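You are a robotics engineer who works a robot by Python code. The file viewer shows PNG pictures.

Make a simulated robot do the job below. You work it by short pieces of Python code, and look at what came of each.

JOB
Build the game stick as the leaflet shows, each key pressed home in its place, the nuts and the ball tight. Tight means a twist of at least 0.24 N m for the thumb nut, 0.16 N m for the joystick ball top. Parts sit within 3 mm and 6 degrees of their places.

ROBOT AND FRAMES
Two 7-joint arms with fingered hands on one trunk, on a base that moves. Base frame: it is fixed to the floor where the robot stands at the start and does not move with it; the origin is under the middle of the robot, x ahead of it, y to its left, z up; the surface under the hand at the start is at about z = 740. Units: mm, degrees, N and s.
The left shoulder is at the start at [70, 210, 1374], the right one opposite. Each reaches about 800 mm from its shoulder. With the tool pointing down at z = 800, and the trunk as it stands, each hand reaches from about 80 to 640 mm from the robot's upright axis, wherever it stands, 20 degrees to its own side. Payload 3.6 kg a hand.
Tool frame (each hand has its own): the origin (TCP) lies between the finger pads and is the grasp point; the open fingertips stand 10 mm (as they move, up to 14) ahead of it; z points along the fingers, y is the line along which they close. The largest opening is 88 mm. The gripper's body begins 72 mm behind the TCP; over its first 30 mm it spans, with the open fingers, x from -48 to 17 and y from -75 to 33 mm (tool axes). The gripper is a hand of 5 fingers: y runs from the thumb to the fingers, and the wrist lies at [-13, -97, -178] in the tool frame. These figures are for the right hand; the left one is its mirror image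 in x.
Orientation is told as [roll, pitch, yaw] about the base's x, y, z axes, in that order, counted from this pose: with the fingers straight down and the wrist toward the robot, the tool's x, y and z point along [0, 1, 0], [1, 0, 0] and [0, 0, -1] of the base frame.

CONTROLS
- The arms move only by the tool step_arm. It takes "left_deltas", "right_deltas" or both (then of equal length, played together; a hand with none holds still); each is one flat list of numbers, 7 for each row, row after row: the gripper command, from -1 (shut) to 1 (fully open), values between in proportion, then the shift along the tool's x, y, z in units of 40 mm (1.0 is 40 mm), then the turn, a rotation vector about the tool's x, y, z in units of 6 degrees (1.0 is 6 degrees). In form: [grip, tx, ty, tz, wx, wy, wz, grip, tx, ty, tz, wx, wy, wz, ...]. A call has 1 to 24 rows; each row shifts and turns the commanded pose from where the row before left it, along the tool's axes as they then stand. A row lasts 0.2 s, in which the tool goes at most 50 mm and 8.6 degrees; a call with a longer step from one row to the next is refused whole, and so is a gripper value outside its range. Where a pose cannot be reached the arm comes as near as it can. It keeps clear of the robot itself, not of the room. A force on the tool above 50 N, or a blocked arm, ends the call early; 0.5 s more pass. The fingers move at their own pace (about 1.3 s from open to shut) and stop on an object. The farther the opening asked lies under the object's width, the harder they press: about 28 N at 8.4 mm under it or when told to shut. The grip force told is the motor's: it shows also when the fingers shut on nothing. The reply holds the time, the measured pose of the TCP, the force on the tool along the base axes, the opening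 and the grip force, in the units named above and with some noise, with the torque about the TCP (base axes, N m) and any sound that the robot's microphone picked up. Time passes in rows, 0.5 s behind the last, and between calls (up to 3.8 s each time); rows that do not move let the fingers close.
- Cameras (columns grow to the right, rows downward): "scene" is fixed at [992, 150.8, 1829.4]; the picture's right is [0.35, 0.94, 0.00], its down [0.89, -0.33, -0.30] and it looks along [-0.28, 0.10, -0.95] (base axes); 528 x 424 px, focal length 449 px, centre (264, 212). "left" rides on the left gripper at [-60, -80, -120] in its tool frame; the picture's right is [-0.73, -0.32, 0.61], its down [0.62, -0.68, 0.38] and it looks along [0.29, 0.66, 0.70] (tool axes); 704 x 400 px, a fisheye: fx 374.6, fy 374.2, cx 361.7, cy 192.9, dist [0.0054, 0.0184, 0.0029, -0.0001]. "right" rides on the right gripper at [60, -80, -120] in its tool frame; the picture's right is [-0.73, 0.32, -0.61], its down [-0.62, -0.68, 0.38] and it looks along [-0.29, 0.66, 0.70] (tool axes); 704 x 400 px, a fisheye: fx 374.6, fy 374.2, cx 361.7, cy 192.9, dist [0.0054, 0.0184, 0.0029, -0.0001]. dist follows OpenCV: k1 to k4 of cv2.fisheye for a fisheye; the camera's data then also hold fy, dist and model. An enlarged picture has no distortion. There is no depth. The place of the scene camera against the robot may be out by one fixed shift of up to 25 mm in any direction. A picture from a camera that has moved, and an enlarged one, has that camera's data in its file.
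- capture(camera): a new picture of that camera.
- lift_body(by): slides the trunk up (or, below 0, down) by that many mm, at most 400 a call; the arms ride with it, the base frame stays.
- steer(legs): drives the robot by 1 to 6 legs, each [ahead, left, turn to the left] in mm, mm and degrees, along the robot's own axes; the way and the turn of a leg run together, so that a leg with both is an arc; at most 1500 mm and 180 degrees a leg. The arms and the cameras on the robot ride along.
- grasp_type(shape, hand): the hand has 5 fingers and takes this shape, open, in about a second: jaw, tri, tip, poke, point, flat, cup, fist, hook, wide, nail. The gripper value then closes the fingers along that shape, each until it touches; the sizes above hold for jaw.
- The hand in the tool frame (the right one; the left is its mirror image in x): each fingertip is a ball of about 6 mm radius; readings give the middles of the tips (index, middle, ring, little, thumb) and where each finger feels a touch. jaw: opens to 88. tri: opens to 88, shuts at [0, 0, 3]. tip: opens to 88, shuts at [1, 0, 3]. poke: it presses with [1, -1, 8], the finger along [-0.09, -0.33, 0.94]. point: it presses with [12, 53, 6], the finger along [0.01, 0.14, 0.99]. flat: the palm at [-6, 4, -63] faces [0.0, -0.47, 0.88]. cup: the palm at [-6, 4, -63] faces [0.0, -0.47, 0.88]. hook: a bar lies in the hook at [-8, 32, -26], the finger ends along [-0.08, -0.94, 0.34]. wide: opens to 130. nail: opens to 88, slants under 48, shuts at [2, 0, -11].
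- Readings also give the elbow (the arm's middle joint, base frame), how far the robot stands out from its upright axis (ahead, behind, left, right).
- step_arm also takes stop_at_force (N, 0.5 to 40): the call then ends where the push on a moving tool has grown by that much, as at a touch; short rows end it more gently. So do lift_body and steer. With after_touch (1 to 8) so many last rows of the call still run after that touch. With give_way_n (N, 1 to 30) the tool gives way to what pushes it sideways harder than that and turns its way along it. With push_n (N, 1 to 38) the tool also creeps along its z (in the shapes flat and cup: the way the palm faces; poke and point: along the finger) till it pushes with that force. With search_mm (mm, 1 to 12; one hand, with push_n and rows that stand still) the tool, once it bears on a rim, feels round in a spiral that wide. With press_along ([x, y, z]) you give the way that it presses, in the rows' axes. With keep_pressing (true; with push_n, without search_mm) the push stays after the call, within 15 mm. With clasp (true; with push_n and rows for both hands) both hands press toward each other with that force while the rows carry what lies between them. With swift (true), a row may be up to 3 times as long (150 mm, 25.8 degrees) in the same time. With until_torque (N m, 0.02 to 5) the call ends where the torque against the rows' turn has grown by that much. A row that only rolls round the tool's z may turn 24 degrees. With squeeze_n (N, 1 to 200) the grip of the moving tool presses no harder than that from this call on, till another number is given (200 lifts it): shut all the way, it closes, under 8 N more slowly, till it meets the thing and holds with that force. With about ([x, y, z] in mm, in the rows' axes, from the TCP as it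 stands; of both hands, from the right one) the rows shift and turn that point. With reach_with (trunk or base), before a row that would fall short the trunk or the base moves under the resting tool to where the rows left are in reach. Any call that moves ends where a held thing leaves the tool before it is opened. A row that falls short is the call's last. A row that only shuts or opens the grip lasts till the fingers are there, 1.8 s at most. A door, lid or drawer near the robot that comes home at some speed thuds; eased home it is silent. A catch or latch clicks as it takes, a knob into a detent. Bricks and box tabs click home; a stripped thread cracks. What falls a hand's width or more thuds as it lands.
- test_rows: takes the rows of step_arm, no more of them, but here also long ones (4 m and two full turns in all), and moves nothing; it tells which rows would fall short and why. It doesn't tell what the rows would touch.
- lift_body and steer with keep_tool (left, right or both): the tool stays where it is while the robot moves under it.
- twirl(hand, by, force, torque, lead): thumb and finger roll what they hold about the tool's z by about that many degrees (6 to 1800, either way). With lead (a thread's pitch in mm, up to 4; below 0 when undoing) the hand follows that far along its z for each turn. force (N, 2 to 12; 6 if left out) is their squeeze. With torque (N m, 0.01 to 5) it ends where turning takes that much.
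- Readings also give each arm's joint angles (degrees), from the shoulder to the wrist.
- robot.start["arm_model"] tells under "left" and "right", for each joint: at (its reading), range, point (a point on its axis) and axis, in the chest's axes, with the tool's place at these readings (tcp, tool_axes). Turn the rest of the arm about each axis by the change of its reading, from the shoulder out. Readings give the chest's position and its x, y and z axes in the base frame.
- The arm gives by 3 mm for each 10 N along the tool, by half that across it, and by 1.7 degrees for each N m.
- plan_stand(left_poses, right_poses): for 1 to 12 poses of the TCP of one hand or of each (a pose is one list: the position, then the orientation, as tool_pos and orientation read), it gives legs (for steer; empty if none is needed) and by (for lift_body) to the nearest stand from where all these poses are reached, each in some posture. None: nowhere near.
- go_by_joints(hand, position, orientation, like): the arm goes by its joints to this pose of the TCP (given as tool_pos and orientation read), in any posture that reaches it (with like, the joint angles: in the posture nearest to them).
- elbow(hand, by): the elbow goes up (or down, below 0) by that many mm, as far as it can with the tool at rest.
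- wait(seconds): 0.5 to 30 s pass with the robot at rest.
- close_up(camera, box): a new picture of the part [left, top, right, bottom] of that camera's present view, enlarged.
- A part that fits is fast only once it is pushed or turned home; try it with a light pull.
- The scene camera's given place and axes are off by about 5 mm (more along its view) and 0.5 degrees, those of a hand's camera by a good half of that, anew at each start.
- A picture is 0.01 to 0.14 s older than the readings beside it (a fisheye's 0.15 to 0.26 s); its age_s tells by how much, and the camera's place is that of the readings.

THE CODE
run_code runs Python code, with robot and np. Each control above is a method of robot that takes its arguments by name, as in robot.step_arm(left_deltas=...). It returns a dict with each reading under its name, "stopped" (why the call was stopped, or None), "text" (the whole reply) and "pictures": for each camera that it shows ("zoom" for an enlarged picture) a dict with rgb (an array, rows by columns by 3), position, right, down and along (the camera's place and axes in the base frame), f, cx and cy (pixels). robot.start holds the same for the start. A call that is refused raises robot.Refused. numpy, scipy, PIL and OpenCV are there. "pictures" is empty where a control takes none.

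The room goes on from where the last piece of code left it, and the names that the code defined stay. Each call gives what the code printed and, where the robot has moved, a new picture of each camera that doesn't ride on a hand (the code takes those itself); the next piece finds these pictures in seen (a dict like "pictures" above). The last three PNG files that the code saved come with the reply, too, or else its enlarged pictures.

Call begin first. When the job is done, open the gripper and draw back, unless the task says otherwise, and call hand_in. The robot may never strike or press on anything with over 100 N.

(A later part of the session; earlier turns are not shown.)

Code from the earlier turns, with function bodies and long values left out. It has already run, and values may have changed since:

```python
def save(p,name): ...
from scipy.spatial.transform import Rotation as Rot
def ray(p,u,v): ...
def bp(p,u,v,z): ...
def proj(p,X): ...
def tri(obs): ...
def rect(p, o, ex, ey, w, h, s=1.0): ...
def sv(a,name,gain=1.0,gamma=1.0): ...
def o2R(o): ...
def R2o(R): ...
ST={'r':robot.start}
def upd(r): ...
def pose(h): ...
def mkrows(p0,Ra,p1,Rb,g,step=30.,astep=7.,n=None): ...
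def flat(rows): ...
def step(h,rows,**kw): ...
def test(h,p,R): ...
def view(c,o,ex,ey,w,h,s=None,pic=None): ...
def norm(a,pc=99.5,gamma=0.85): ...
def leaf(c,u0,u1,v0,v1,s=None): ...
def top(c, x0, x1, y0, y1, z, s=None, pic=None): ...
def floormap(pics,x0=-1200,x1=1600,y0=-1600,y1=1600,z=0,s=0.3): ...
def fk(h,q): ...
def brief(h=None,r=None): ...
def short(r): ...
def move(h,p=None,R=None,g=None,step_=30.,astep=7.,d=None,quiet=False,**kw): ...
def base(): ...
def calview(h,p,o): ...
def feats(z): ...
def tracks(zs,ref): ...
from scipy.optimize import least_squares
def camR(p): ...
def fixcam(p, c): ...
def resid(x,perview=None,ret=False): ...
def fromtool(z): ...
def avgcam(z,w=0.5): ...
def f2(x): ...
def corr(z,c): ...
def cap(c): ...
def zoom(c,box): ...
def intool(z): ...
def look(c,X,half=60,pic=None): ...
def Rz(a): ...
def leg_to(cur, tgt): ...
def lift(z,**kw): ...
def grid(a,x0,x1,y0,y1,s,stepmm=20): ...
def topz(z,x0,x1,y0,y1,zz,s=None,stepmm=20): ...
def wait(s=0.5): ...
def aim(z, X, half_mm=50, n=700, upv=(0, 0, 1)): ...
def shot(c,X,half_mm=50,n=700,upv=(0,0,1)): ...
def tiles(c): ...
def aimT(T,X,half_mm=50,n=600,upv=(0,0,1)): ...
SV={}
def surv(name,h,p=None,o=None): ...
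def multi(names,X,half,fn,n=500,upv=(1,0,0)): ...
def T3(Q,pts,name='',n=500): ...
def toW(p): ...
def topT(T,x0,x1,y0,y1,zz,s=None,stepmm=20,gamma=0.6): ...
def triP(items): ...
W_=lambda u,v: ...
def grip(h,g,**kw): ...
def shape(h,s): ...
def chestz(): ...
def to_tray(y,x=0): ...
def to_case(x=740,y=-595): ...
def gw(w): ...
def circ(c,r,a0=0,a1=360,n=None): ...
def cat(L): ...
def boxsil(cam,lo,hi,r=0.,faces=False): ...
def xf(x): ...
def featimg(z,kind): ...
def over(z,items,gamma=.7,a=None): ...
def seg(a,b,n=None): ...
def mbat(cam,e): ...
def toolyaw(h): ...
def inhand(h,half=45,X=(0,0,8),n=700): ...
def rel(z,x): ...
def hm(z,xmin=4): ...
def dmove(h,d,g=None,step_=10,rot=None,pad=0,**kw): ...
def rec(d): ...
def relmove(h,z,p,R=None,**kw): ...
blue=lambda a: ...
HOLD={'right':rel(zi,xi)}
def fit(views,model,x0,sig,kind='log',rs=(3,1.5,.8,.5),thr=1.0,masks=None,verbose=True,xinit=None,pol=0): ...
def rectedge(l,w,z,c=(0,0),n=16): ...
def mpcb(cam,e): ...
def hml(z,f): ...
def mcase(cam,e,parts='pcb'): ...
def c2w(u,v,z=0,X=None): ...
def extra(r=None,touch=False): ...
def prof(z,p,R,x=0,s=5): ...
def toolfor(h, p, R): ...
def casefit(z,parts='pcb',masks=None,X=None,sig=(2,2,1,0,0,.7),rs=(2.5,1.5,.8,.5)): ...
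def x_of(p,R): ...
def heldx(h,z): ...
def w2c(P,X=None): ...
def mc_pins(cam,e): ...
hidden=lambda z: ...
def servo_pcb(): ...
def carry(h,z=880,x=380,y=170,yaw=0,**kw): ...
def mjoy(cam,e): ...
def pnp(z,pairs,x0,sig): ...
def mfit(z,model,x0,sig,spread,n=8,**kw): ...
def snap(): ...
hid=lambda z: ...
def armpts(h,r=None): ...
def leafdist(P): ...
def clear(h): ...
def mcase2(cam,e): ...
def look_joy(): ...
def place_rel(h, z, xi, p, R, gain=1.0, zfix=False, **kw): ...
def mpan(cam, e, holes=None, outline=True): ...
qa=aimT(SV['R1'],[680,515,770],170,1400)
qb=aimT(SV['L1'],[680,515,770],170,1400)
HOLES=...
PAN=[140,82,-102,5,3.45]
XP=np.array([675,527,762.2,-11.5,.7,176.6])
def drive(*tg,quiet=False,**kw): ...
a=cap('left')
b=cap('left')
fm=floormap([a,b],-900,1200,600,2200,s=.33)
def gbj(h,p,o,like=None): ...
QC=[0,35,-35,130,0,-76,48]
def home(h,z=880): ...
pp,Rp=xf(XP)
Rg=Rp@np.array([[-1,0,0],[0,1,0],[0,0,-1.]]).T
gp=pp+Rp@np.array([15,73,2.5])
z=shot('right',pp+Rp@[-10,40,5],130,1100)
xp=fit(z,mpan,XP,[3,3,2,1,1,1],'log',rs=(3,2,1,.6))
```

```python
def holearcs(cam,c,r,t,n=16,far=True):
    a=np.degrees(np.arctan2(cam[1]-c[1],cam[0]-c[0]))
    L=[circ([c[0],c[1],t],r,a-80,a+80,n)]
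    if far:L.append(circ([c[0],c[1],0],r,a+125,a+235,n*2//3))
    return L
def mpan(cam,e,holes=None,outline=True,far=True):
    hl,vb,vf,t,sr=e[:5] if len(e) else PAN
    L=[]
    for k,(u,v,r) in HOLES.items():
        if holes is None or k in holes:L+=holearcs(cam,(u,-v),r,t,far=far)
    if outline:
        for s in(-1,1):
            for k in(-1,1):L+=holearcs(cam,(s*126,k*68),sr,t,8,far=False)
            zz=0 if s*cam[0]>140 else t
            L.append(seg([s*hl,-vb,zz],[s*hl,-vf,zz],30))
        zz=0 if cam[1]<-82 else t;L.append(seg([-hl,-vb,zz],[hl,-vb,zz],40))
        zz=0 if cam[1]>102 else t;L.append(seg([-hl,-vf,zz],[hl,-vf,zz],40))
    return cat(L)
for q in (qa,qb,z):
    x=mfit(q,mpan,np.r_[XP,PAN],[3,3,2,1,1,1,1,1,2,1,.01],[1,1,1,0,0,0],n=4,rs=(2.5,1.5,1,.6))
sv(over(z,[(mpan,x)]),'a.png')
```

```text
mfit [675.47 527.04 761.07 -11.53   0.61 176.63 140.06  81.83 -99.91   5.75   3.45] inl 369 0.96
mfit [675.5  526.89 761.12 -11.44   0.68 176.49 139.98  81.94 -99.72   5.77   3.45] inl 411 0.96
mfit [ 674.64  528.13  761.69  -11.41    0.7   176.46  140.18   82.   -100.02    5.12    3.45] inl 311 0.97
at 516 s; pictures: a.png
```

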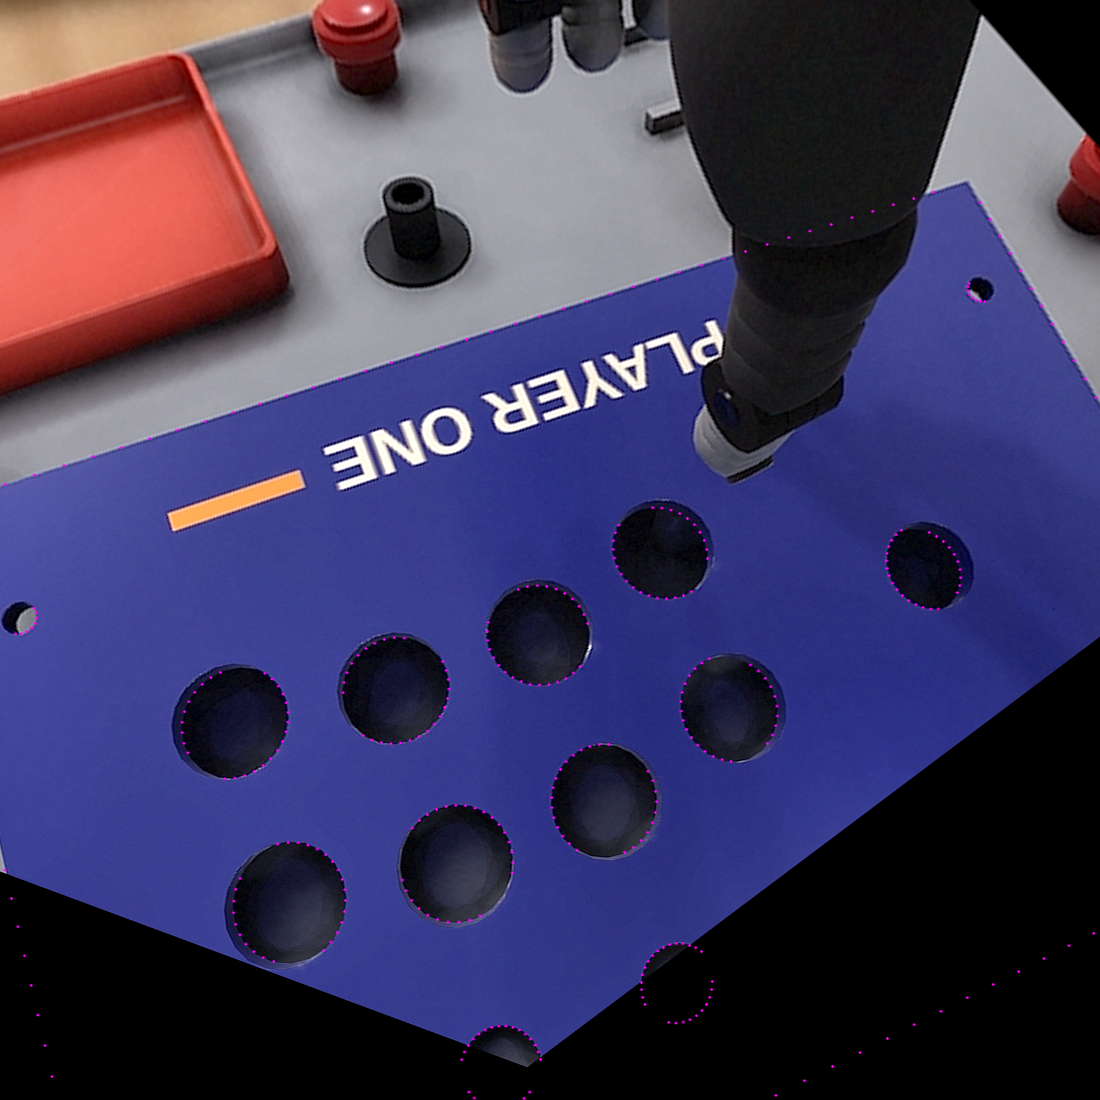

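```python
PAN=[140,82,-100,5.7,3.45]
xp=fit(z,mpan,x[:6],[3,3,2,1,1,1],'log',rs=(1,.6))
pp,Rp=xf(xp);Rg=Rp@np.array([[-1,0,0],[0,1,0],[0,0,-1.]]).T
grip('right',gw(64))
relmove('right',z,pp+Rp@[13,72,24],Rg,step_=12,pad=1);wait()
z=shot('right',pp+Rp@[-10,40,5],100,900)
xp=fit(z,mpan,xp,[3,3,2,.5,.5,.5],'log',rs=(2,1,.6));pp,Rp=xf(xp)
print(Rp.T@(z['tp']-pp),ST['r']['right_fingertips'])
relmove('right',z,pp+Rp@[13,72,6.5],step_=3,stop_at_force=2.5);brief('right');extra(touch=True);wait()
z=shot('right',pp+Rp@[0,50,5],80,800)
xp=fit(z,mpan,xp,[3,3,2,.5,.5,.5],'log',rs=(2,1,.6));pp,Rp=xf(xp);print(Rp.T@(z['tp']-pp))
sv(norm(z['rgb']),'a.png')
```

```text
fit [674.65 528.07 761.4  -11.27   0.71 176.45] inl 309/319 sd [0.05 0.06 0.14 0.14 0.07 0.04]
fit [675.39 528.43 761.27 -11.35   0.74 176.44] inl 247/271 sd [0.05 0.07 0.13 0.13 0.08 0.06]
[14.81 70.68 23.25] [[5.0, 37.5, 3.6], [-8.9, 37.7, 2.6], [-23.1, 36.7, 1.2], [-36.2, 39.4, -12.4], [0.6, -39.1, 2.3]]
right pos [658.9, 460.4, 781.9] ori [-0.2, -11.4, -93.5] F [-0.1, 0.7, -0.1] M [0.04, -0.04, -0.04] gap 65.5 gf 0.0 q [54, -2, -93, 46, 8, -62, 100] | t 520.9
fit [675.05 527.82 761.37 -11.4    0.81 176.44] inl 151/175 sd [0.09 0.11 0.21 0.18 0.12 0.09]
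[12.66 71.29  7.08]
at 521 s; pictures: scene, a.png
```

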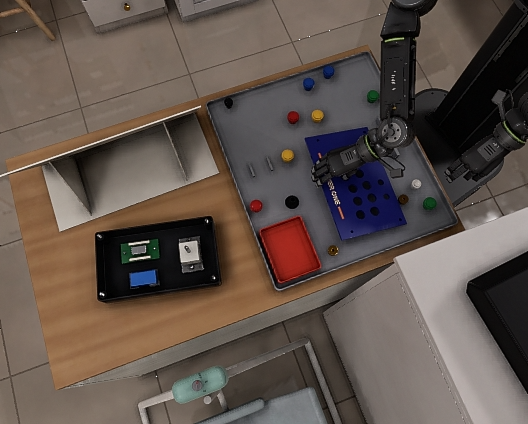

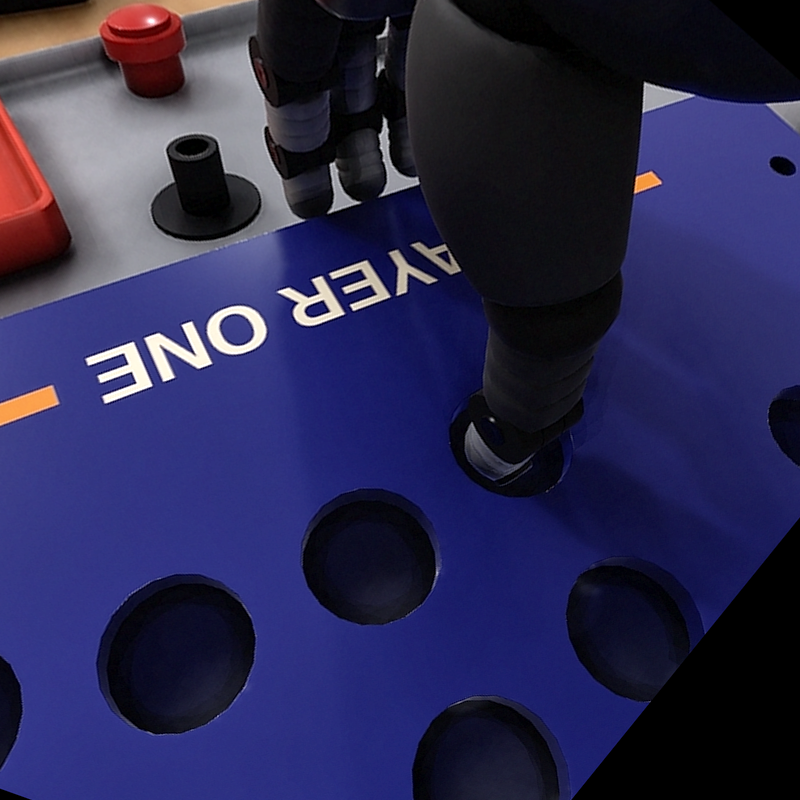

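```python
dmove('right',-Rp[:,2]*2,step_=1,stop_at_force=2.5);brief('right')
grip('right',-1,squeeze_n=10);brief('right');extra(touch=True)
r=dmove('right',-Rp[:,0]*11,step_=2,stop_at_force=8);brief('right');extra(touch=True)
grip('right',gw(63));wait()
z=shot('right',pp+Rp@[-10,50,5],90,900)
xp=mfit(z,mpan,xp+np.r_[-Rp[:,0]*10,0,0,0],[4,4,2,1,1,2],[2,1,0,0,0,1],n=5,rs=(3,2,1,.6));pp,Rp=xf(xp);print(Rp.T@(z['tp']-pp))
sv(over(z,[(mpan,xp)]),'a.png')
```

```text
right pos [658.7, 460.7, 780.1] ori [-0.3, -11.4, -93.5] F [-0.4, -0.2, 0.5] M [0.03, 0.0, -0.03] gap 65.5 gf 0.0 q [53, -2, -93, 45, 8, -62, 100] | t 522.3
right pos [658.8, 461.0, 779.8] ori [-0.2, -11.4, -93.5] F [-0.8, 0.9, 0.6] M [0.02, -0.04, 0.05] gap 51.3 gf 9.7 q [53, -2, -93, 45, 8, -61, 100] | t 523.6
  >> right_touch: [[5.0, 26.6, 2.2], [-8.8, 27.0, 2.9], [-23.7, 27.8, 0.0], -, [-0.1, -29.3, 2.9]]
right pos [671.2, 459.4, 780.4] ori [-0.3, -11.3, -93.5] F [-1.0, 0.8, 1.0] M [0.0, -0.02, 0.04] gap 49.9 gf 9.8 q [53, -6, -93, 39, 9, -59, 99] | t 525.3
  >> right_touch: [[5.3, 25.3, 3.1], [-10.6, 26.3, 3.9], [-23.6, 26.3, 0.2], -, [-0.2, -29.1, 2.9]]
mfit [686.78 529.35 761.48 -11.2    0.84 176.03] inl 176 0.89
[11.68 74.11  4.23]
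at 527 s; pictures: scene, a.png
```

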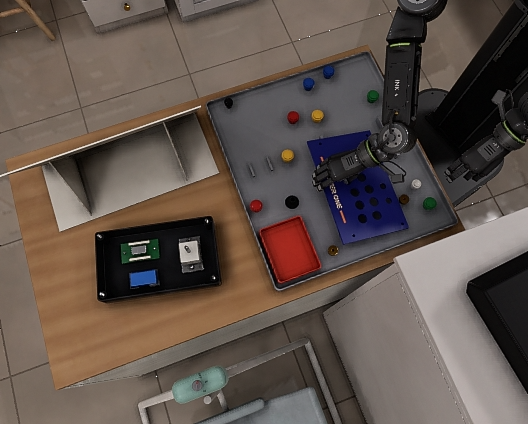

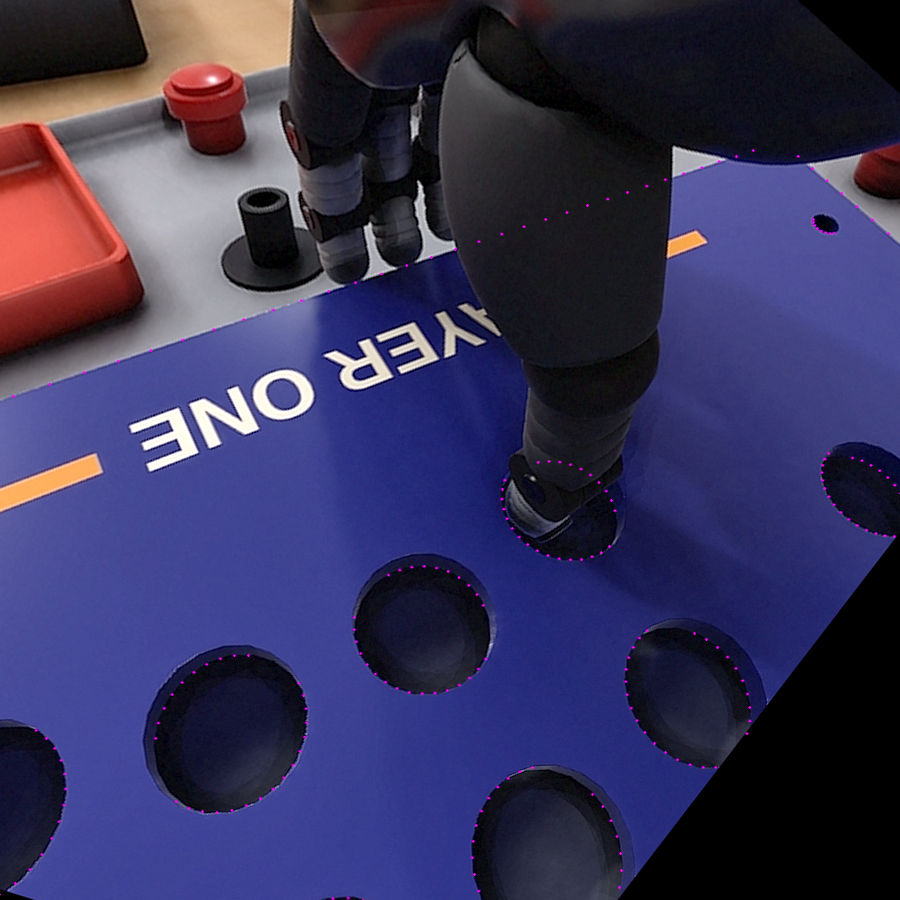

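```python
Rg=Rp@np.array([[-1,0,0],[0,1,0],[0,0,-1.]]).T@Rot.from_euler('x',-1.5,degrees=True).as_matrix()
print('thumb/finger heights',[(Rp.T@Rg@np.array(t))[2]+3.7 for t in([0,-34,3],[5,34,3],[-23,34,0])])
relmove('right',z,pp+Rp@[15,73,3.7],Rg,step_=2,stop_at_force=4);brief('right')
grip('right',-1,squeeze_n=26);brief('right');extra(touch=True)
def look_pan(x0,half=100,n=900,sig=(4,4,4,6,6,3),sp=(1.5,1.5,1.5,1.5,1.5,.5),k=6):
    pp,Rp=xf(x0);z=shot('right',pp+Rp@[-15,45,5],half,n)
    xp=mfit(z,mpan,x0,sig,sp,n=k,rs=(4,2.5,1.5,1,.6));pp,Rp=xf(xp)
    print('tcp in panel',Rp.T@(z['tp']-pp),'tilt in hand',np.degrees(Rot.from_matrix((Rp@np.array([[-1,0,0],[0,1,0],[0,0,-1.]]).T).T@z['tR']).as_rotvec()))
    HOLD['right']=rel(z,xp);return z,xp
wait();z,xp=look_pan(xp)
dmove('right',[0,0,12],step_=1.5);wait(1);brief('right');extra(touch=True);print(ST['r']['right_mean force'])
P=cap('right');z,xp=look_pan(heldx('right',P),sp=(2,2,2,3,2,.5),k=10)
sv(over(z,[(mpan,xp)]),'a.png')
```

```text
thumb/finger heights [np.float64(-0.18898821739435778), np.float64(1.5910442675410166), np.float64(4.590016242467687)]
right pos [666.7, 460.2, 779.2] ori [-0.1, -12.6, -94.0] F [-0.3, 0.6, 0.8] M [-0.05, -0.01, -0.01] gap 62.6 gf 0.3 q [53, -5, -93, 42, 7, -61, 101] | t 528.0
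right pos [666.3, 460.3, 779.3] ori [-0.1, -12.5, -93.9] F [0.2, 0.5, -0.4] M [0.01, -0.01, 0.02] gap 43.0 gf 26.2 q [53, -5, -93, 42, 7, -61, 101] | t 529.5
  >> right_touch: [[4.9, 27.6, 3.0], [-9.6, 26.7, 2.7], [-23.2, 26.9, -0.6], -, [-0.4, -27.9, 2.7]]
mfit [687.46 528.63 761.02 -11.21   1.04 175.19] inl 219 0.88
tcp in panel [16.26 72.65  4.23] tilt in hand [-1.3   0.19 -0.91]
right pos [667.9, 460.2, 791.9] ori [0.0, -12.9, -93.9] F [-0.5, 0.1, -2.8] M [-0.18, 0.03, 0.0] gap 42.0 gf 25.8 q [54, -3, -93, 46, 7, -64, 100] | t 533.0
  >> right_touch: [[5.1, 26.8, 3.4], [-8.9, 27.1, 2.8], [-22.5, 26.9, -0.1], -, [0.3, -28.7, 2.2]]
[-0.01, 0.08, -3.52]
mfit [687.94 527.32 770.13 -12.72   3.62 175.33] inl 221 0.9
tcp in panel [16.42 72.9   4.86] tilt in hand [ 0.04  2.69 -0.49]
at 533 s; pictures: scene, a.png
```

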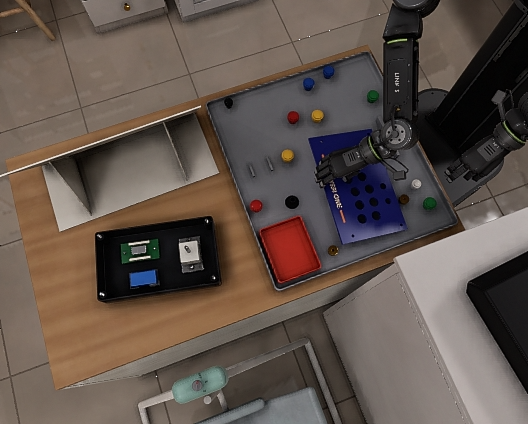

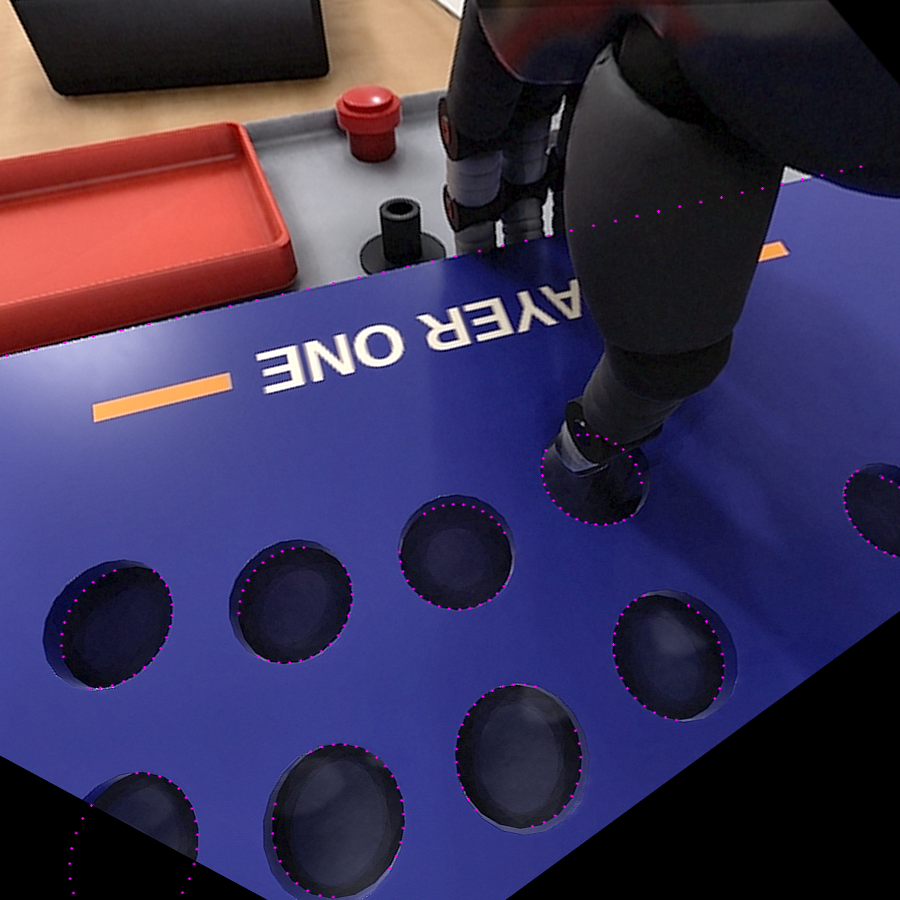

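```python
dmove('right',[0,0,15],step_=1.5);wait(1);print(ST['r']['right_mean force'],ST['r']['right_moment']);extra(touch=True)
P=cap('right');z,xp=look_pan(heldx('right',P),sp=(1,1,1,2,3,.5),k=8)
def corners(x):
    p,R=xf(x);return np.array([p+R@[a*140,b,0] for a in(1,-1) for b in(-82,100)])
print(corners(xp)[:,2])
wait(5);P=cap('right');z,xp=look_pan(heldx('right',P),sp=(1,1,1,1,1,.5),k=3);print(corners(xp)[:,2])
```

```text
[0.3, 0.04, -3.03] [-0.18, 0.04, 0.0]
  >> right_touch: [[6.3, 27.0, 2.3], [-9.1, 26.6, 4.0], [-23.5, 27.2, -0.1], -, [0.1, -28.7, 3.1]]
mfit [687.31 528.77 784.49 -12.72   3.64 174.84] inl 219 0.9
tcp in panel [16.55 72.92  4.96] tilt in hand [ 0.08  2.7  -0.93]
[772.08 812.99 760.03 800.94]
mfit [686.72 528.94 784.62 -12.67   3.52 175.19] inl 216 0.89
tcp in panel [16.29 72.85  4.95] tilt in hand [ 0.02  2.59 -0.6 ]
[772.21 812.9  760.36 801.05]
at 541 s; pictures: scene, 635_zoom.png, 639_zoom.png
```

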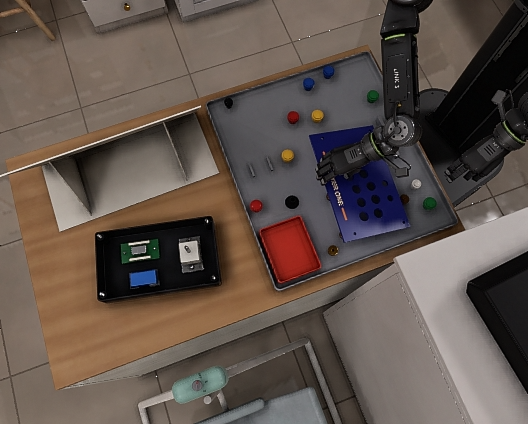

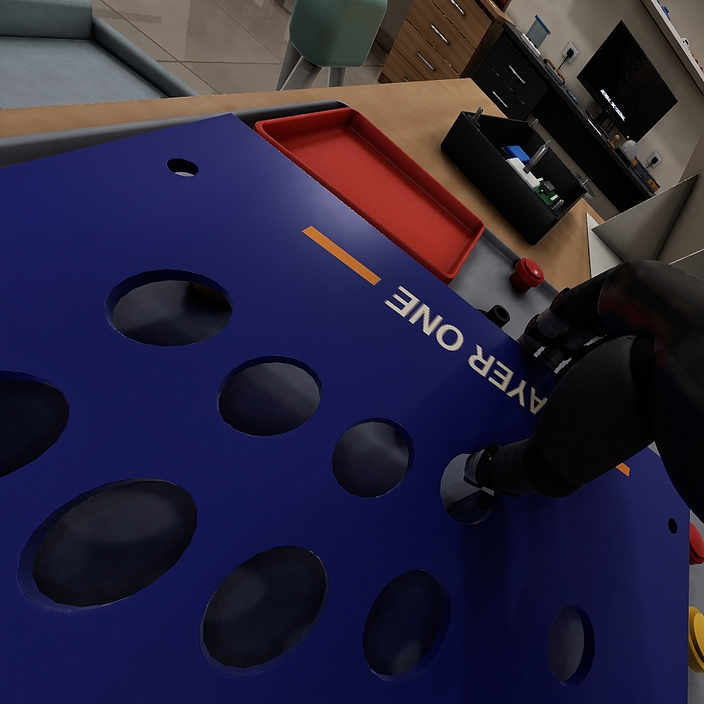

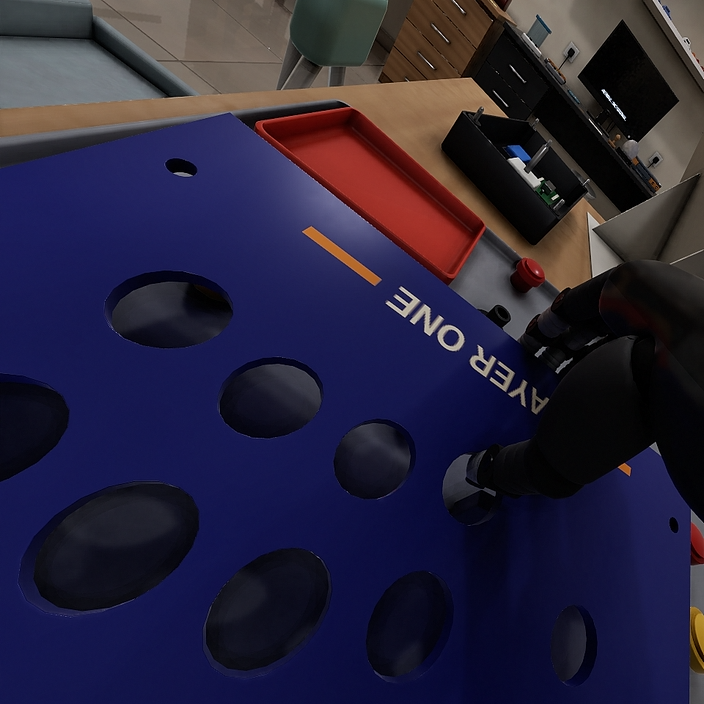

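```python
dmove('right',[0,0,50],step_=5)
def lvl(h,yawobj): 
    t,Ro=HOLD[h];return Rz(yawobj)@Ro.T
move('right',[660,470,880],lvl('right',176),step_=6,astep=1.5)
carry('left',y=220,quiet=True)
Rt=lvl('right',base()[2]-90)
move('right',toW([420,-100,890]),Rt,step_=12,astep=2)
wait();P=cap('right');z,xp=look_pan(heldx('right',P),sp=(1,1,1,1,1,.5),k=3)
drive((500,1200,-75));wait();P=cap('right');z,xp=look_pan(heldx('right',P),sp=(1,1,1,1,1,.5),k=3);extra(touch=True)
sv(norm(P['rgb']),'a.png')
```

```text
right pos [659.5, 470.6, 882.4] ori [2.5, 0.4, -93.3] F [0.4, 0.2, -4.2] M [-0.16, 0.08, 0.0] gap 41.3 gf 26.1 q [62, 8, -84, 69, 26, -75, 88] | t 546.2
right pos [514.5, 617.4, 889.3] ori [2.9, -0.3, -74.2] F [0.9, 0.1, -3.7] M [-0.22, 0.0, 0.0] gap 40.9 gf 25.8 q [67, 42, -106, 124, 18, -75, 99] | t 551.6
mfit [ 510.83  691.66  880.42   -1.92    1.97 -165.16] inl 228 0.93
tcp in panel [16.   72.72  5.71] tilt in hand [ 1.15  5.26 -0.98]
base [ 495.7 1201.8  -75.5] t 554.2
mfit [ 505.92  843.59  880.31   -1.93    2.16 -165.65] inl 224 0.92
tcp in panel [15.96 72.75  5.86] tilt in hand [ 1.16  5.28 -1.  ]
  >> right_touch: [[5.5, 26.7, 3.3], [-10.4, 26.5, 4.0], [-23.9, 26.7, -0.2], -, [-0.7, -27.6, 1.3]]
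at 555 s; pictures: scene, a.png
```

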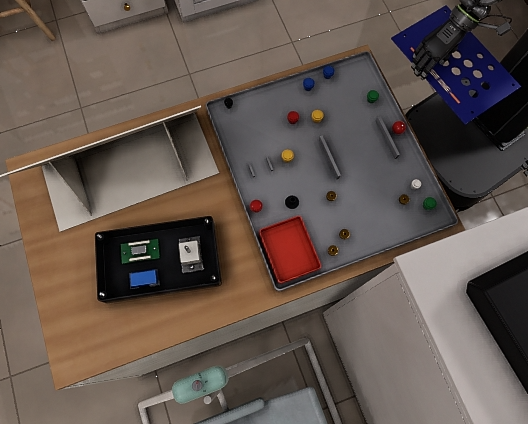

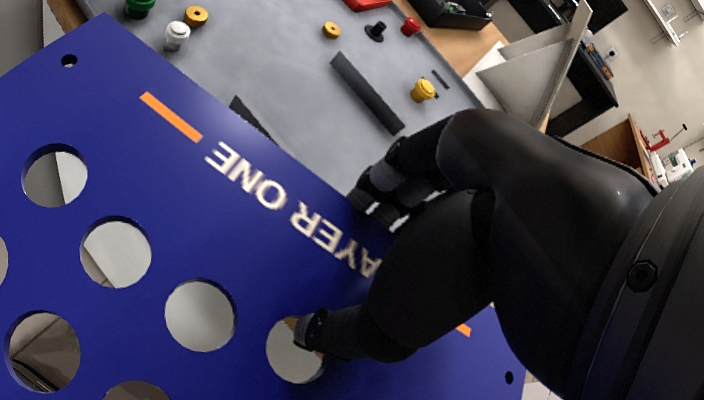

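```python
def chk():
    wait();P=cap('right');z,xp=look_pan(heldx('right',P),sp=(1,1,1,1,1,.5),k=2);return z,xp
drive((200,1280,-75),quiet=True);drive((200,1280,0),quiet=True);chk()
t,Ro=HOLD['right'];assert ST['r']['right_finger_gap']>38
drive((-180,1200,0),(-180,300,0));z,xp=chk();print(corners(xp))
```

```text
mfit [ 545.75 1182.58  880.1    -3.37   -1.49  -92.31] inl 216 0.88
tcp in panel [16.   72.81  5.74] tilt in hand [ 1.43  6.05 -0.91]
base [-201.2  300.5   -2.4] t 568.2
mfit [143.3  203.68 880.53  -3.55  -1.46 -92.72] inl 221 0.9
tcp in panel [16.02 72.84  5.83] tilt in hand [ 1.48  6.19 -1.03]
[[ 54.67  67.92 886.7 ]
 [236.4   59.44 891.85]
 [ 68.18 347.08 869.72]
 [249.91 338.6  874.87]]
at 569 s; pictures: scene, 660_zoom.png, 665_zoom.png
```

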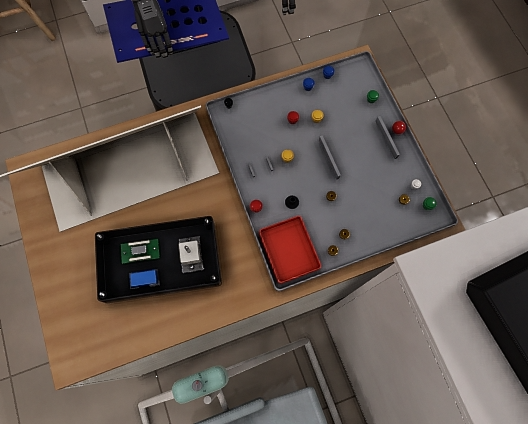

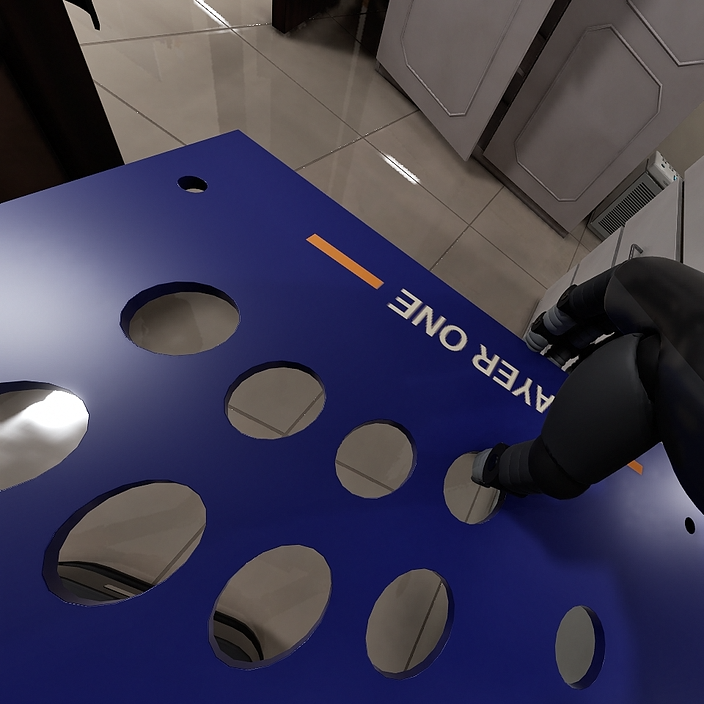

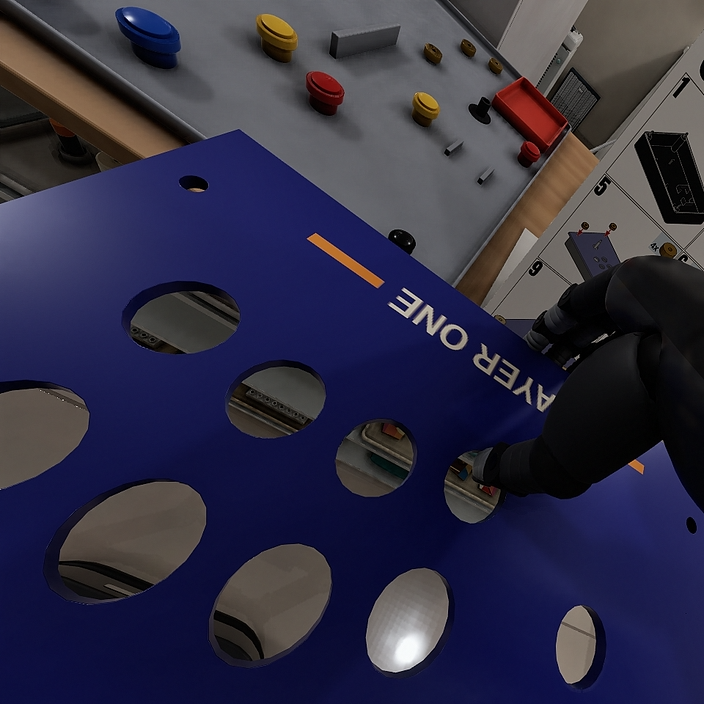

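```python
move('left',toW([325,240,860]),[0,0,base()[2]-15],g=-.8)
drive((-180,-760,0),(200,-800,0),quiet=True);drive((200,-800,90),quiet=True);drive((700,-790,90),quiet=True);drive((700,-615,90));drive((700,-593,90))
z,xp=chk();brief();clear('left');clear('right')
```

```text
left pos [132.9, 528.3, 857.8] ori [0.1, 0.0, -17.6] F [-0.3, 0.0, 0.3] M [-0.02, -0.02, -0.01] gap 8.2 gf 0.1 q [-25, 62, -18, 134, 13, -50, 43] | t 569.9
base [ 700.4 -618.8   90.3] t 587.4
base [ 699.9 -591.9   89.7] t 588.8
mfit [ 780.69 -242.85  879.8     2.04   -3.74   -0.44] inl 224 0.91
tcp in panel [16.38 72.67  5.95] tilt in hand [ 1.75  6.48 -1.01]
left pos [458.0, -267.1, 857.5] ori [0.2, 0.2, 74.6] F [1.1, -0.4, 0.6] M [0.01, 0.02, -0.01] gap 6.3 gf 0.2 q [-25, 62, -18, 135, 13, -50, 43] | t 589.3
right pos [797.5, -171.1, 890.0] ori [2.7, -0.4, 90.6] F [-0.8, -0.2, -3.1] M [0.21, -0.05, 0.0] gap 40.4 gf 26.3 q [67, 42, -106, 124, 18, -75, 99] | t 589.3
left elbow [ 220.83 -560.15 1109.36] wrist [ 419.53 -358.36 1035.41] leaflet dist: upper 386 fore 161 hand 66
right elbow [1096.86 -299.75 1154.81] wrist [ 819.78 -269.9  1065.47] leaflet dist: upper 570 fore 336 hand 317
at 589 s; pictures: scene, 676_zoom.png
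```

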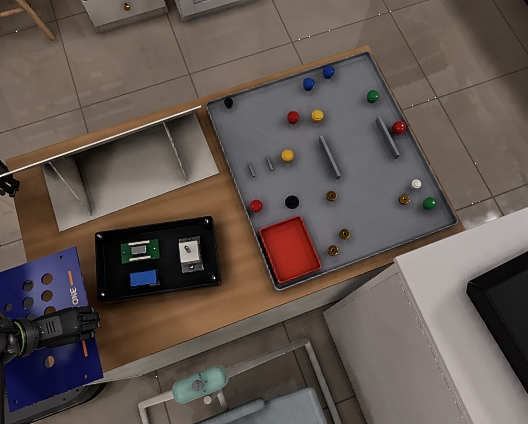

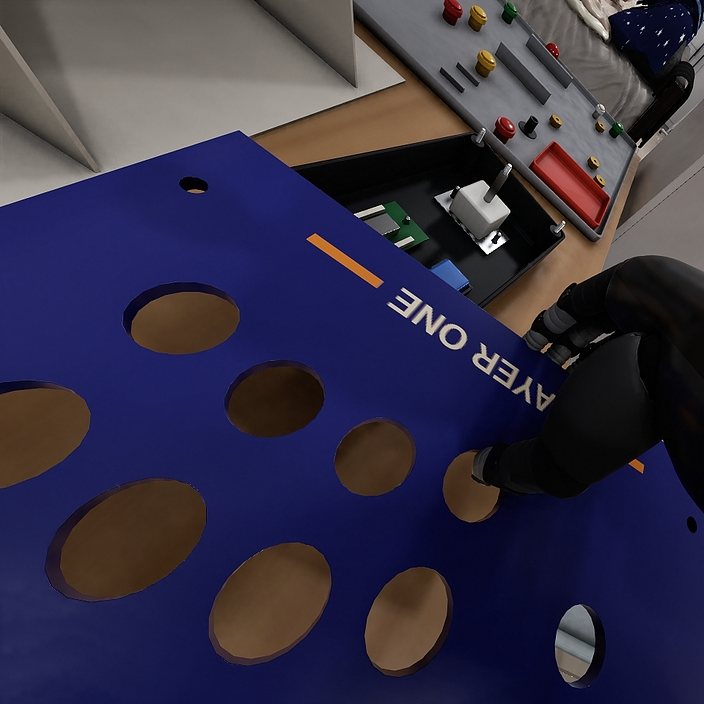

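```python
def moveobj(h,p,R,**kw):
    pt,Rt=toolfor(h,np.array(p,float),R);return move(h,pt,Rt,**kw)
moveobj('right',[770,-150,872],Rz(30),step_=10,astep=3)
moveobj('right',[760,-80,865],Rz(78.6),step_=10,astep=3);clear('right')
lift(1170,keep_tool='both');brief();clear('right');clear('left')
z,xp=chk()
pt,Rt=toolfor('right',c2w(0,0,110),Rz(78.6));test('right',pt,Rt)
```

```text
right pos [748.4, -78.7, 876.7] ori [6.7, 1.9, 121.0] F [-0.4, 0.1, -3.2] M [0.18, 0.1, 0.03] gap 40.3 gf 26.0 q [78, 33, -111, 97, 45, -35, 60] | t 592.0
right pos [696.0, -53.3, 871.6] ori [6.7, 2.2, 166.7] F [0.1, -1.1, 0.5] M [-0.02, -0.01, -0.01] gap 8.9 gf 0.0 q [73, 18, -101, 65, 111, -41, -41] | t 595.9
  >> stopped in row 17 (right hand): the held thing left the tool; the commanded pose is now the measured one
right elbow [ 980.58 -236.65 1165.05] wrist [ 791.95  -43.47 1052.17] leaflet dist: upper 510 fore 302 hand 241
  >> left hand out of reach, approached as far as the arm can: row 1
left pos [455.9, -266.9, 859.3] ori [0.0, 0.0, 74.6] F [-0.1, -0.5, 0.5] M [-0.04, 0.02, -0.01] gap 6.3 gf 0.1 q [-27, 69, -11, 143, 19, -54, 48] | t 597.3
right pos [695.3, -53.4, 873.6] ori [6.6, 2.2, 166.4] F [0.1, 0.1, -0.4] M [0.0, -0.03, 0.0] gap 0.0 gf 25.9 q [79, 21, -102, 72, 111, -43, -35] | t 597.3
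  >> left hand out of reach, approached as far as the arm can: row 1
right elbow [ 994.1  -232.26 1146.72] wrist [ 791.19  -43.99 1051.72] leaflet dist: upper 511 fore 301 hand 241
left elbow [ 202.54 -547.88 1094.43] wrist [ 419.02 -359.62 1036.39] leaflet dist: upper 361 fore 162 hand 66
mfit [759.75 -85.69 863.28  -3.45  -0.87  77.34] inl 35 0.14
tcp in panel [17.25 70.42 13.2 ] tilt in hand [0.29 3.57 0.99]
right hand would fall short: row 8 (row 8: the arm is stretched; short by 6.0 mm and 0.0 degrees; the last pose is in reach with the trunk moved by -50.0 mm; with reach_with the robot looks for a place from which the rows are in reach)
right fingertips at the last pose, as now bent (base frame): [[634.0, 26.0, 860.0], [632.0, 42.0, 860.0], [637.0, 55.0, 860.0], [639.0, 69.0, 871.0], [629.0, 35.0, 864.0]]
at 599 s; pictures: scene, 684_zoom.png
```

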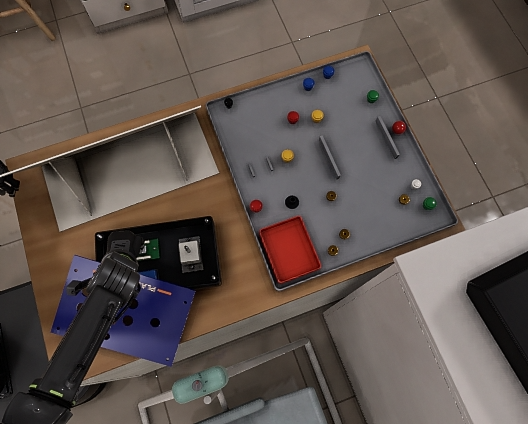

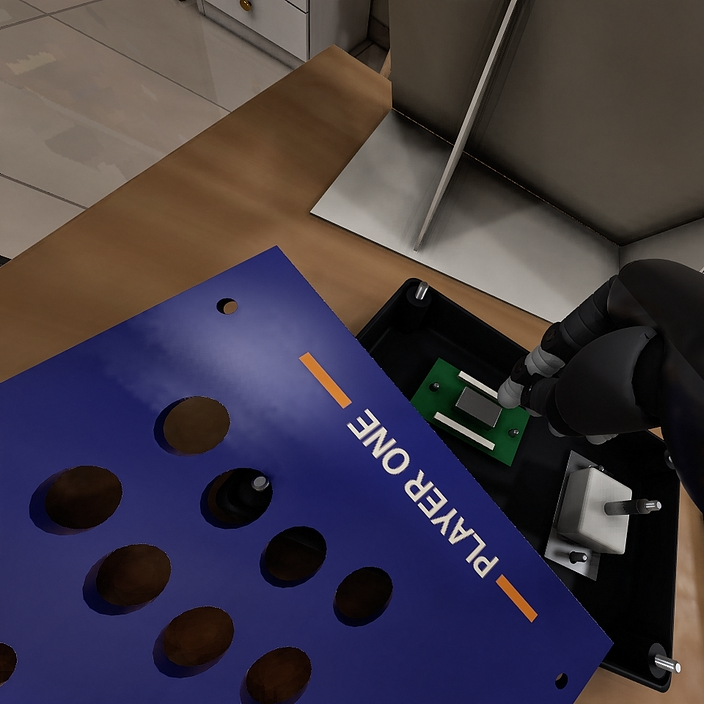

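```python
print(ST['r']['text'].split('\n')[-3:])
zz=zoom('right',[0,0,400,400]);sv(norm(zz['rgb']),'a.png')
zs=zoom('scene',[35,205,235,375]);sv(norm(zs['rgb'],gamma=.6),'b.png')
```

```text
['chest position: [697.9, -590.1, 1207.5]', 'chest axes: [[0.0022, 1.0, -0.0023], [-1.0, 0.0022, -0.0009], [-0.0009, 0.0023, 1.0]]', 'stops so far: 1']
at 599 s; pictures: a.png, b.png
```

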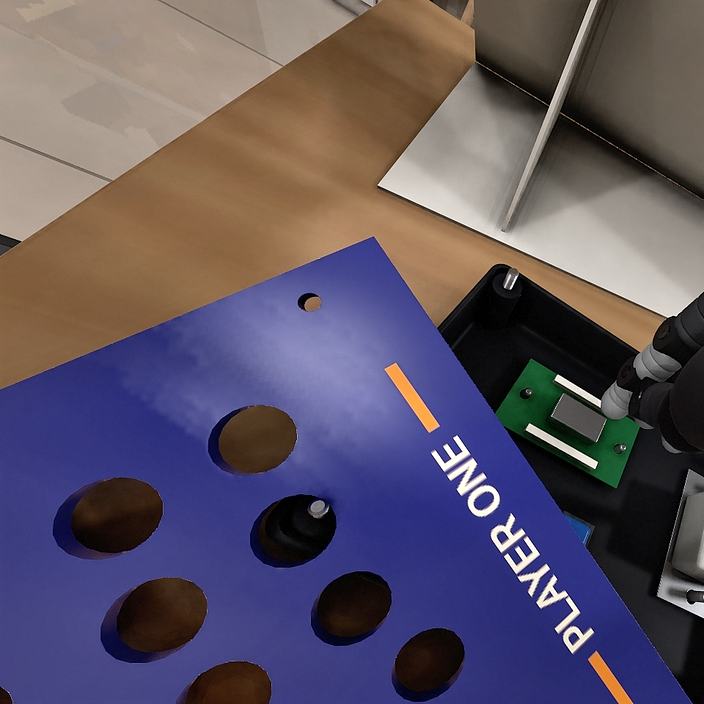

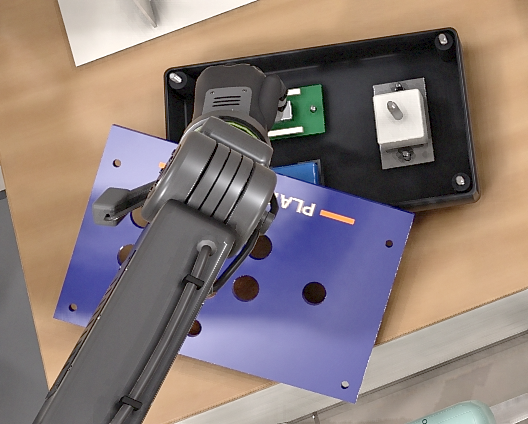

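```python
def pnp(z,pairs,x0,sig):
    x0=np.array(x0,float);sig=np.array(sig,float);P=np.array([a for a,b in pairs],float);q=np.array([b for a,b in pairs],float)
    def f(x):
        p,R=xf(x);return np.r_[((proj(z,P@R.T+p)-q)/1.5).ravel(),(x-x0)/sig]
    s=least_squares(f,x0);print('pnp',s.x,'res px',abs(s.fun[:-6]).max()*1.5);return s.x
hp=lambda k:(HOLES[k][0],-HOLES[k][1],5.7)
xq=pnp(zz,[(hp('y2'),(252,439)),(hp('r2'),(293,531)),(hp('b2'),(351,609)),(hp('g2'),(428,665)),(hp('b1'),(108,517)),(hp('g1'),(154,620)),((-126,68,5.7),(309,302)),((-140,100,5.7),(374,237))],[790,-100,775,0,20,55],[100,100,50,30,30,30])
zq=aim(zz,xq[:3]+[-30,-20,0],150,1100)
xq=mfit(zq,mpan,xq,[3,3,3,2,2,2],[1,1,1,.5,.5,.3],n=4,rs=(2.5,1.5,1,.6));print(corners(xq))
pq,Rq=xf(xq);print('normal',Rq[:,2],'stud in panel',Rq.T@(c2w(-126,68,55)-pq))
for k in['g2','b2','r1','y1']:
    X=pq+Rq@np.array(hp(k));print(k,X,w2c(X))
for u in(-20,0,15,38,51):print(u,w2c(pq+Rq@[u,106,3]))
print('base',base())
```

```text
pnp [ 796.44 -109.59  777.79    4.23   20.04   53.57] res px 0.9091063335158651
mfit [ 796.03 -109.32  777.59    4.21   20.15   53.72] inl 222 0.98
[[ 936.69  -43.25  730.95]
 [ 800.33   62.28  789.2 ]
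 [ 778.25 -270.49  771.74]
 [ 641.9  -164.95  830.  ]]
normal [ 0.34 -0.07  0.94] stud in panel [-55.06  30.92  -0.76]
g2 [782.51 -79.   790.98] [-62.01  97.02  51.18]
b2 [ 768.7  -112.05  793.52] [-97.12  89.99  53.72]
r1 [ 812.48 -102.2   778.18] [-78.84 130.97  38.38]
y1 [ 798.67 -135.24  780.72] [-113.96  123.94   40.92]
-20 [-62.6   19.44  77.44]
0 [-44.46  27.34  74.53]
15 [-30.85  33.27  72.34]
38 [-9.99 42.35 68.99]
51 [ 1.8  47.48 67.1 ]
base [ 699.9 -592.    89.7]
at 599 s; pictures: none, as the robot has not moved
```

```python
grip('right',gw(64));dmove('right',[0,0,25])
move('left',toW([250,340,800]),[0,0,80]);move('left',toW([190,370,760]),[0,0,80])
drive((650,-592,90),keep_tool='right');lift(1150,keep_tool='right');brief();clear('left');clear('right')
Rbase=np.array([[-1,0,0],[0,1,0],[0,0,-1.]]).T
Rin=Rbase@Rot.from_euler('xy',[-4.5,5.],degrees=True).as_matrix()
print('heights thumb,index,middle,ring',[((Rin@np.array(t))[2]+2.0).round(1) for t in([0,-34,3],[5,34,3],[-9,34,3],[-23,34,0])])
Rg=Rq@Rin;print(R2o(Rg))
test('right',pq+Rq@[15,73,2],Rg)
test('right',c2w(15,-73,110),Rz(78.6)@Rin)
```

```text
left pos [360.7, -340.0, 801.4] ori [0.1, -0.2, 80.3] F [-0.1, -0.4, 0.7] M [0.0, -0.02, 0.0] gap 6.3 gf 0.0 q [-66, 49, 21, 134, 25, -33, 23] | t 602.9
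left pos [332.4, -401.1, 755.3] ori [0.0, -0.2, 79.8] F [-0.2, -0.6, 0.1] M [0.02, -0.02, 0.0] gap 6.3 gf 0.1 q [-66, 29, 24, 124, 52, -28, -21] | t 604.1
base [ 651.8 -591.4   90. ] t 606.0
left pos [280.0, -403.0, 701.2] ori [0.2, -0.1, 80.2] F [-0.1, 0.6, 0.0] M [-0.02, 0.0, 0.0] gap 6.3 gf 0.0 q [-66, 29, 24, 124, 52, -28, -20] | t 607.5
right pos [693.4, -54.3, 898.0] ori [6.7, 2.0, 166.2] F [-0.5, -0.7, -0.2] M [0.0, 0.0, -0.02] gap 64.9 gf 0.0 q [87, 31, -100, 82, 114, -50, -33] | t 607.5
left elbow [ 275.6  -752.06 1024.33] wrist [ 252.33 -498.42  880.12] leaflet dist: upper 343 fore 316 hand 200
right elbow [ 994.98 -245.95 1136.32] wrist [ 790.5   -44.95 1077.77] leaflet dist: upper 483 fore 306 hand 228
heights thumb,index,middle,ring [np.float64(-3.6), np.float64(2.1), np.float64(0.9), np.float64(2.7)]
[ 14.26 -23.03 141.09]
every row is in reach
right fingertips at the last pose, as now bent (base frame): [[719.0, -37.0, 813.0], [726.0, -25.0, 811.0], [734.0, -13.0, 810.0], [747.0, -3.0, 818.0], [776.0, -77.0, 782.0]]
every row is in reach
right fingertips at the last pose, as now bent (base frame): [[593.0, 33.0, 850.0], [595.0, 47.0, 849.0], [597.0, 61.0, 851.0], [600.0, 74.0, 861.0], [668.0, 22.0, 844.0]]
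at 608 s; pictures: scene
```

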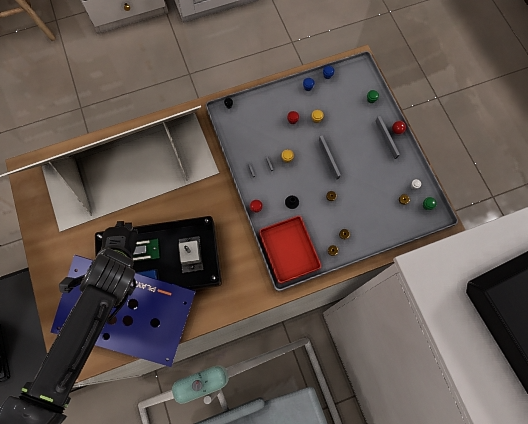

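```python
Pf=dict(P);
for k in('position','right','down','along'):Pf[k]=SV['CR1'][0][k]
S=cap('scene')
for a,b in[((405,350),(201,384)),((362,345),(175,392)),((440,350),(227,377))]:print(tri([(Pf,*a),(S,*b)]))
print(elb:=armpts('right')[0][3])
```

```text
(array([1009.63,  -12.  ,  733.89]), array([6.85, 6.85]))
(array([984.71, -55.37, 733.8 ]), array([19.91, 19.91]))
(array([1031.96,   31.36,  739.35]), array([30.68, 30.68]))
[ 994.98 -245.95 1136.32]
at 608 s; pictures: none, as the robot has not moved
```

```python
move('right',pq+Rq@[15,73,75],Rg,step_=15,astep=4);clear('right')
move('right',pq+Rq@[15,72,26],Rg,step_=10);wait()
z=shot('right',pq+Rq@[-10,45,5],100,900)
xq=fit(z,mpan,xq,[3,3,2,1,1,1],'log',rs=(2.5,1.5,1,.6));pq,Rq=xf(xq);print(Rq.T@(z['tp']-pq));clear('right')
sv(over(z,[(mpan,xq)]),'a.png')
```

```text
right pos [775.1, -59.4, 870.0] ori [14.0, -22.9, 141.1] F [-0.1, -0.5, 0.2] M [-0.05, 0.0, -0.01] gap 64.9 gf 0.0 q [64, 56, -85, 96, 126, -24, -45] | t 610.6
right elbow [1097.11 -342.72 1070.04] wrist [ 931.95 -115.43  988.19] leaflet dist: upper 497 fore 439 hand 314
right pos [758.2, -58.9, 822.0] ori [14.3, -23.4, 141.2] F [-0.3, 0.6, 0.1] M [0.02, 0.02, 0.02] gap 64.9 gf 0.1 q [58, 51, -83, 90, 128, -22, -52] | t 612.1
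fit [ 797.58 -109.24  776.46    4.13   20.22   52.74] inl 228/254 sd [0.08 0.06 0.13 0.16 0.12 0.08]
[10.41 74.24 25.39]
right elbow [1077.31 -335.44 1038.48] wrist [ 913.61 -114.17  939.04] leaflet dist: upper 495 fore 425 hand 320
at 613 s; pictures: scene, a.png
```

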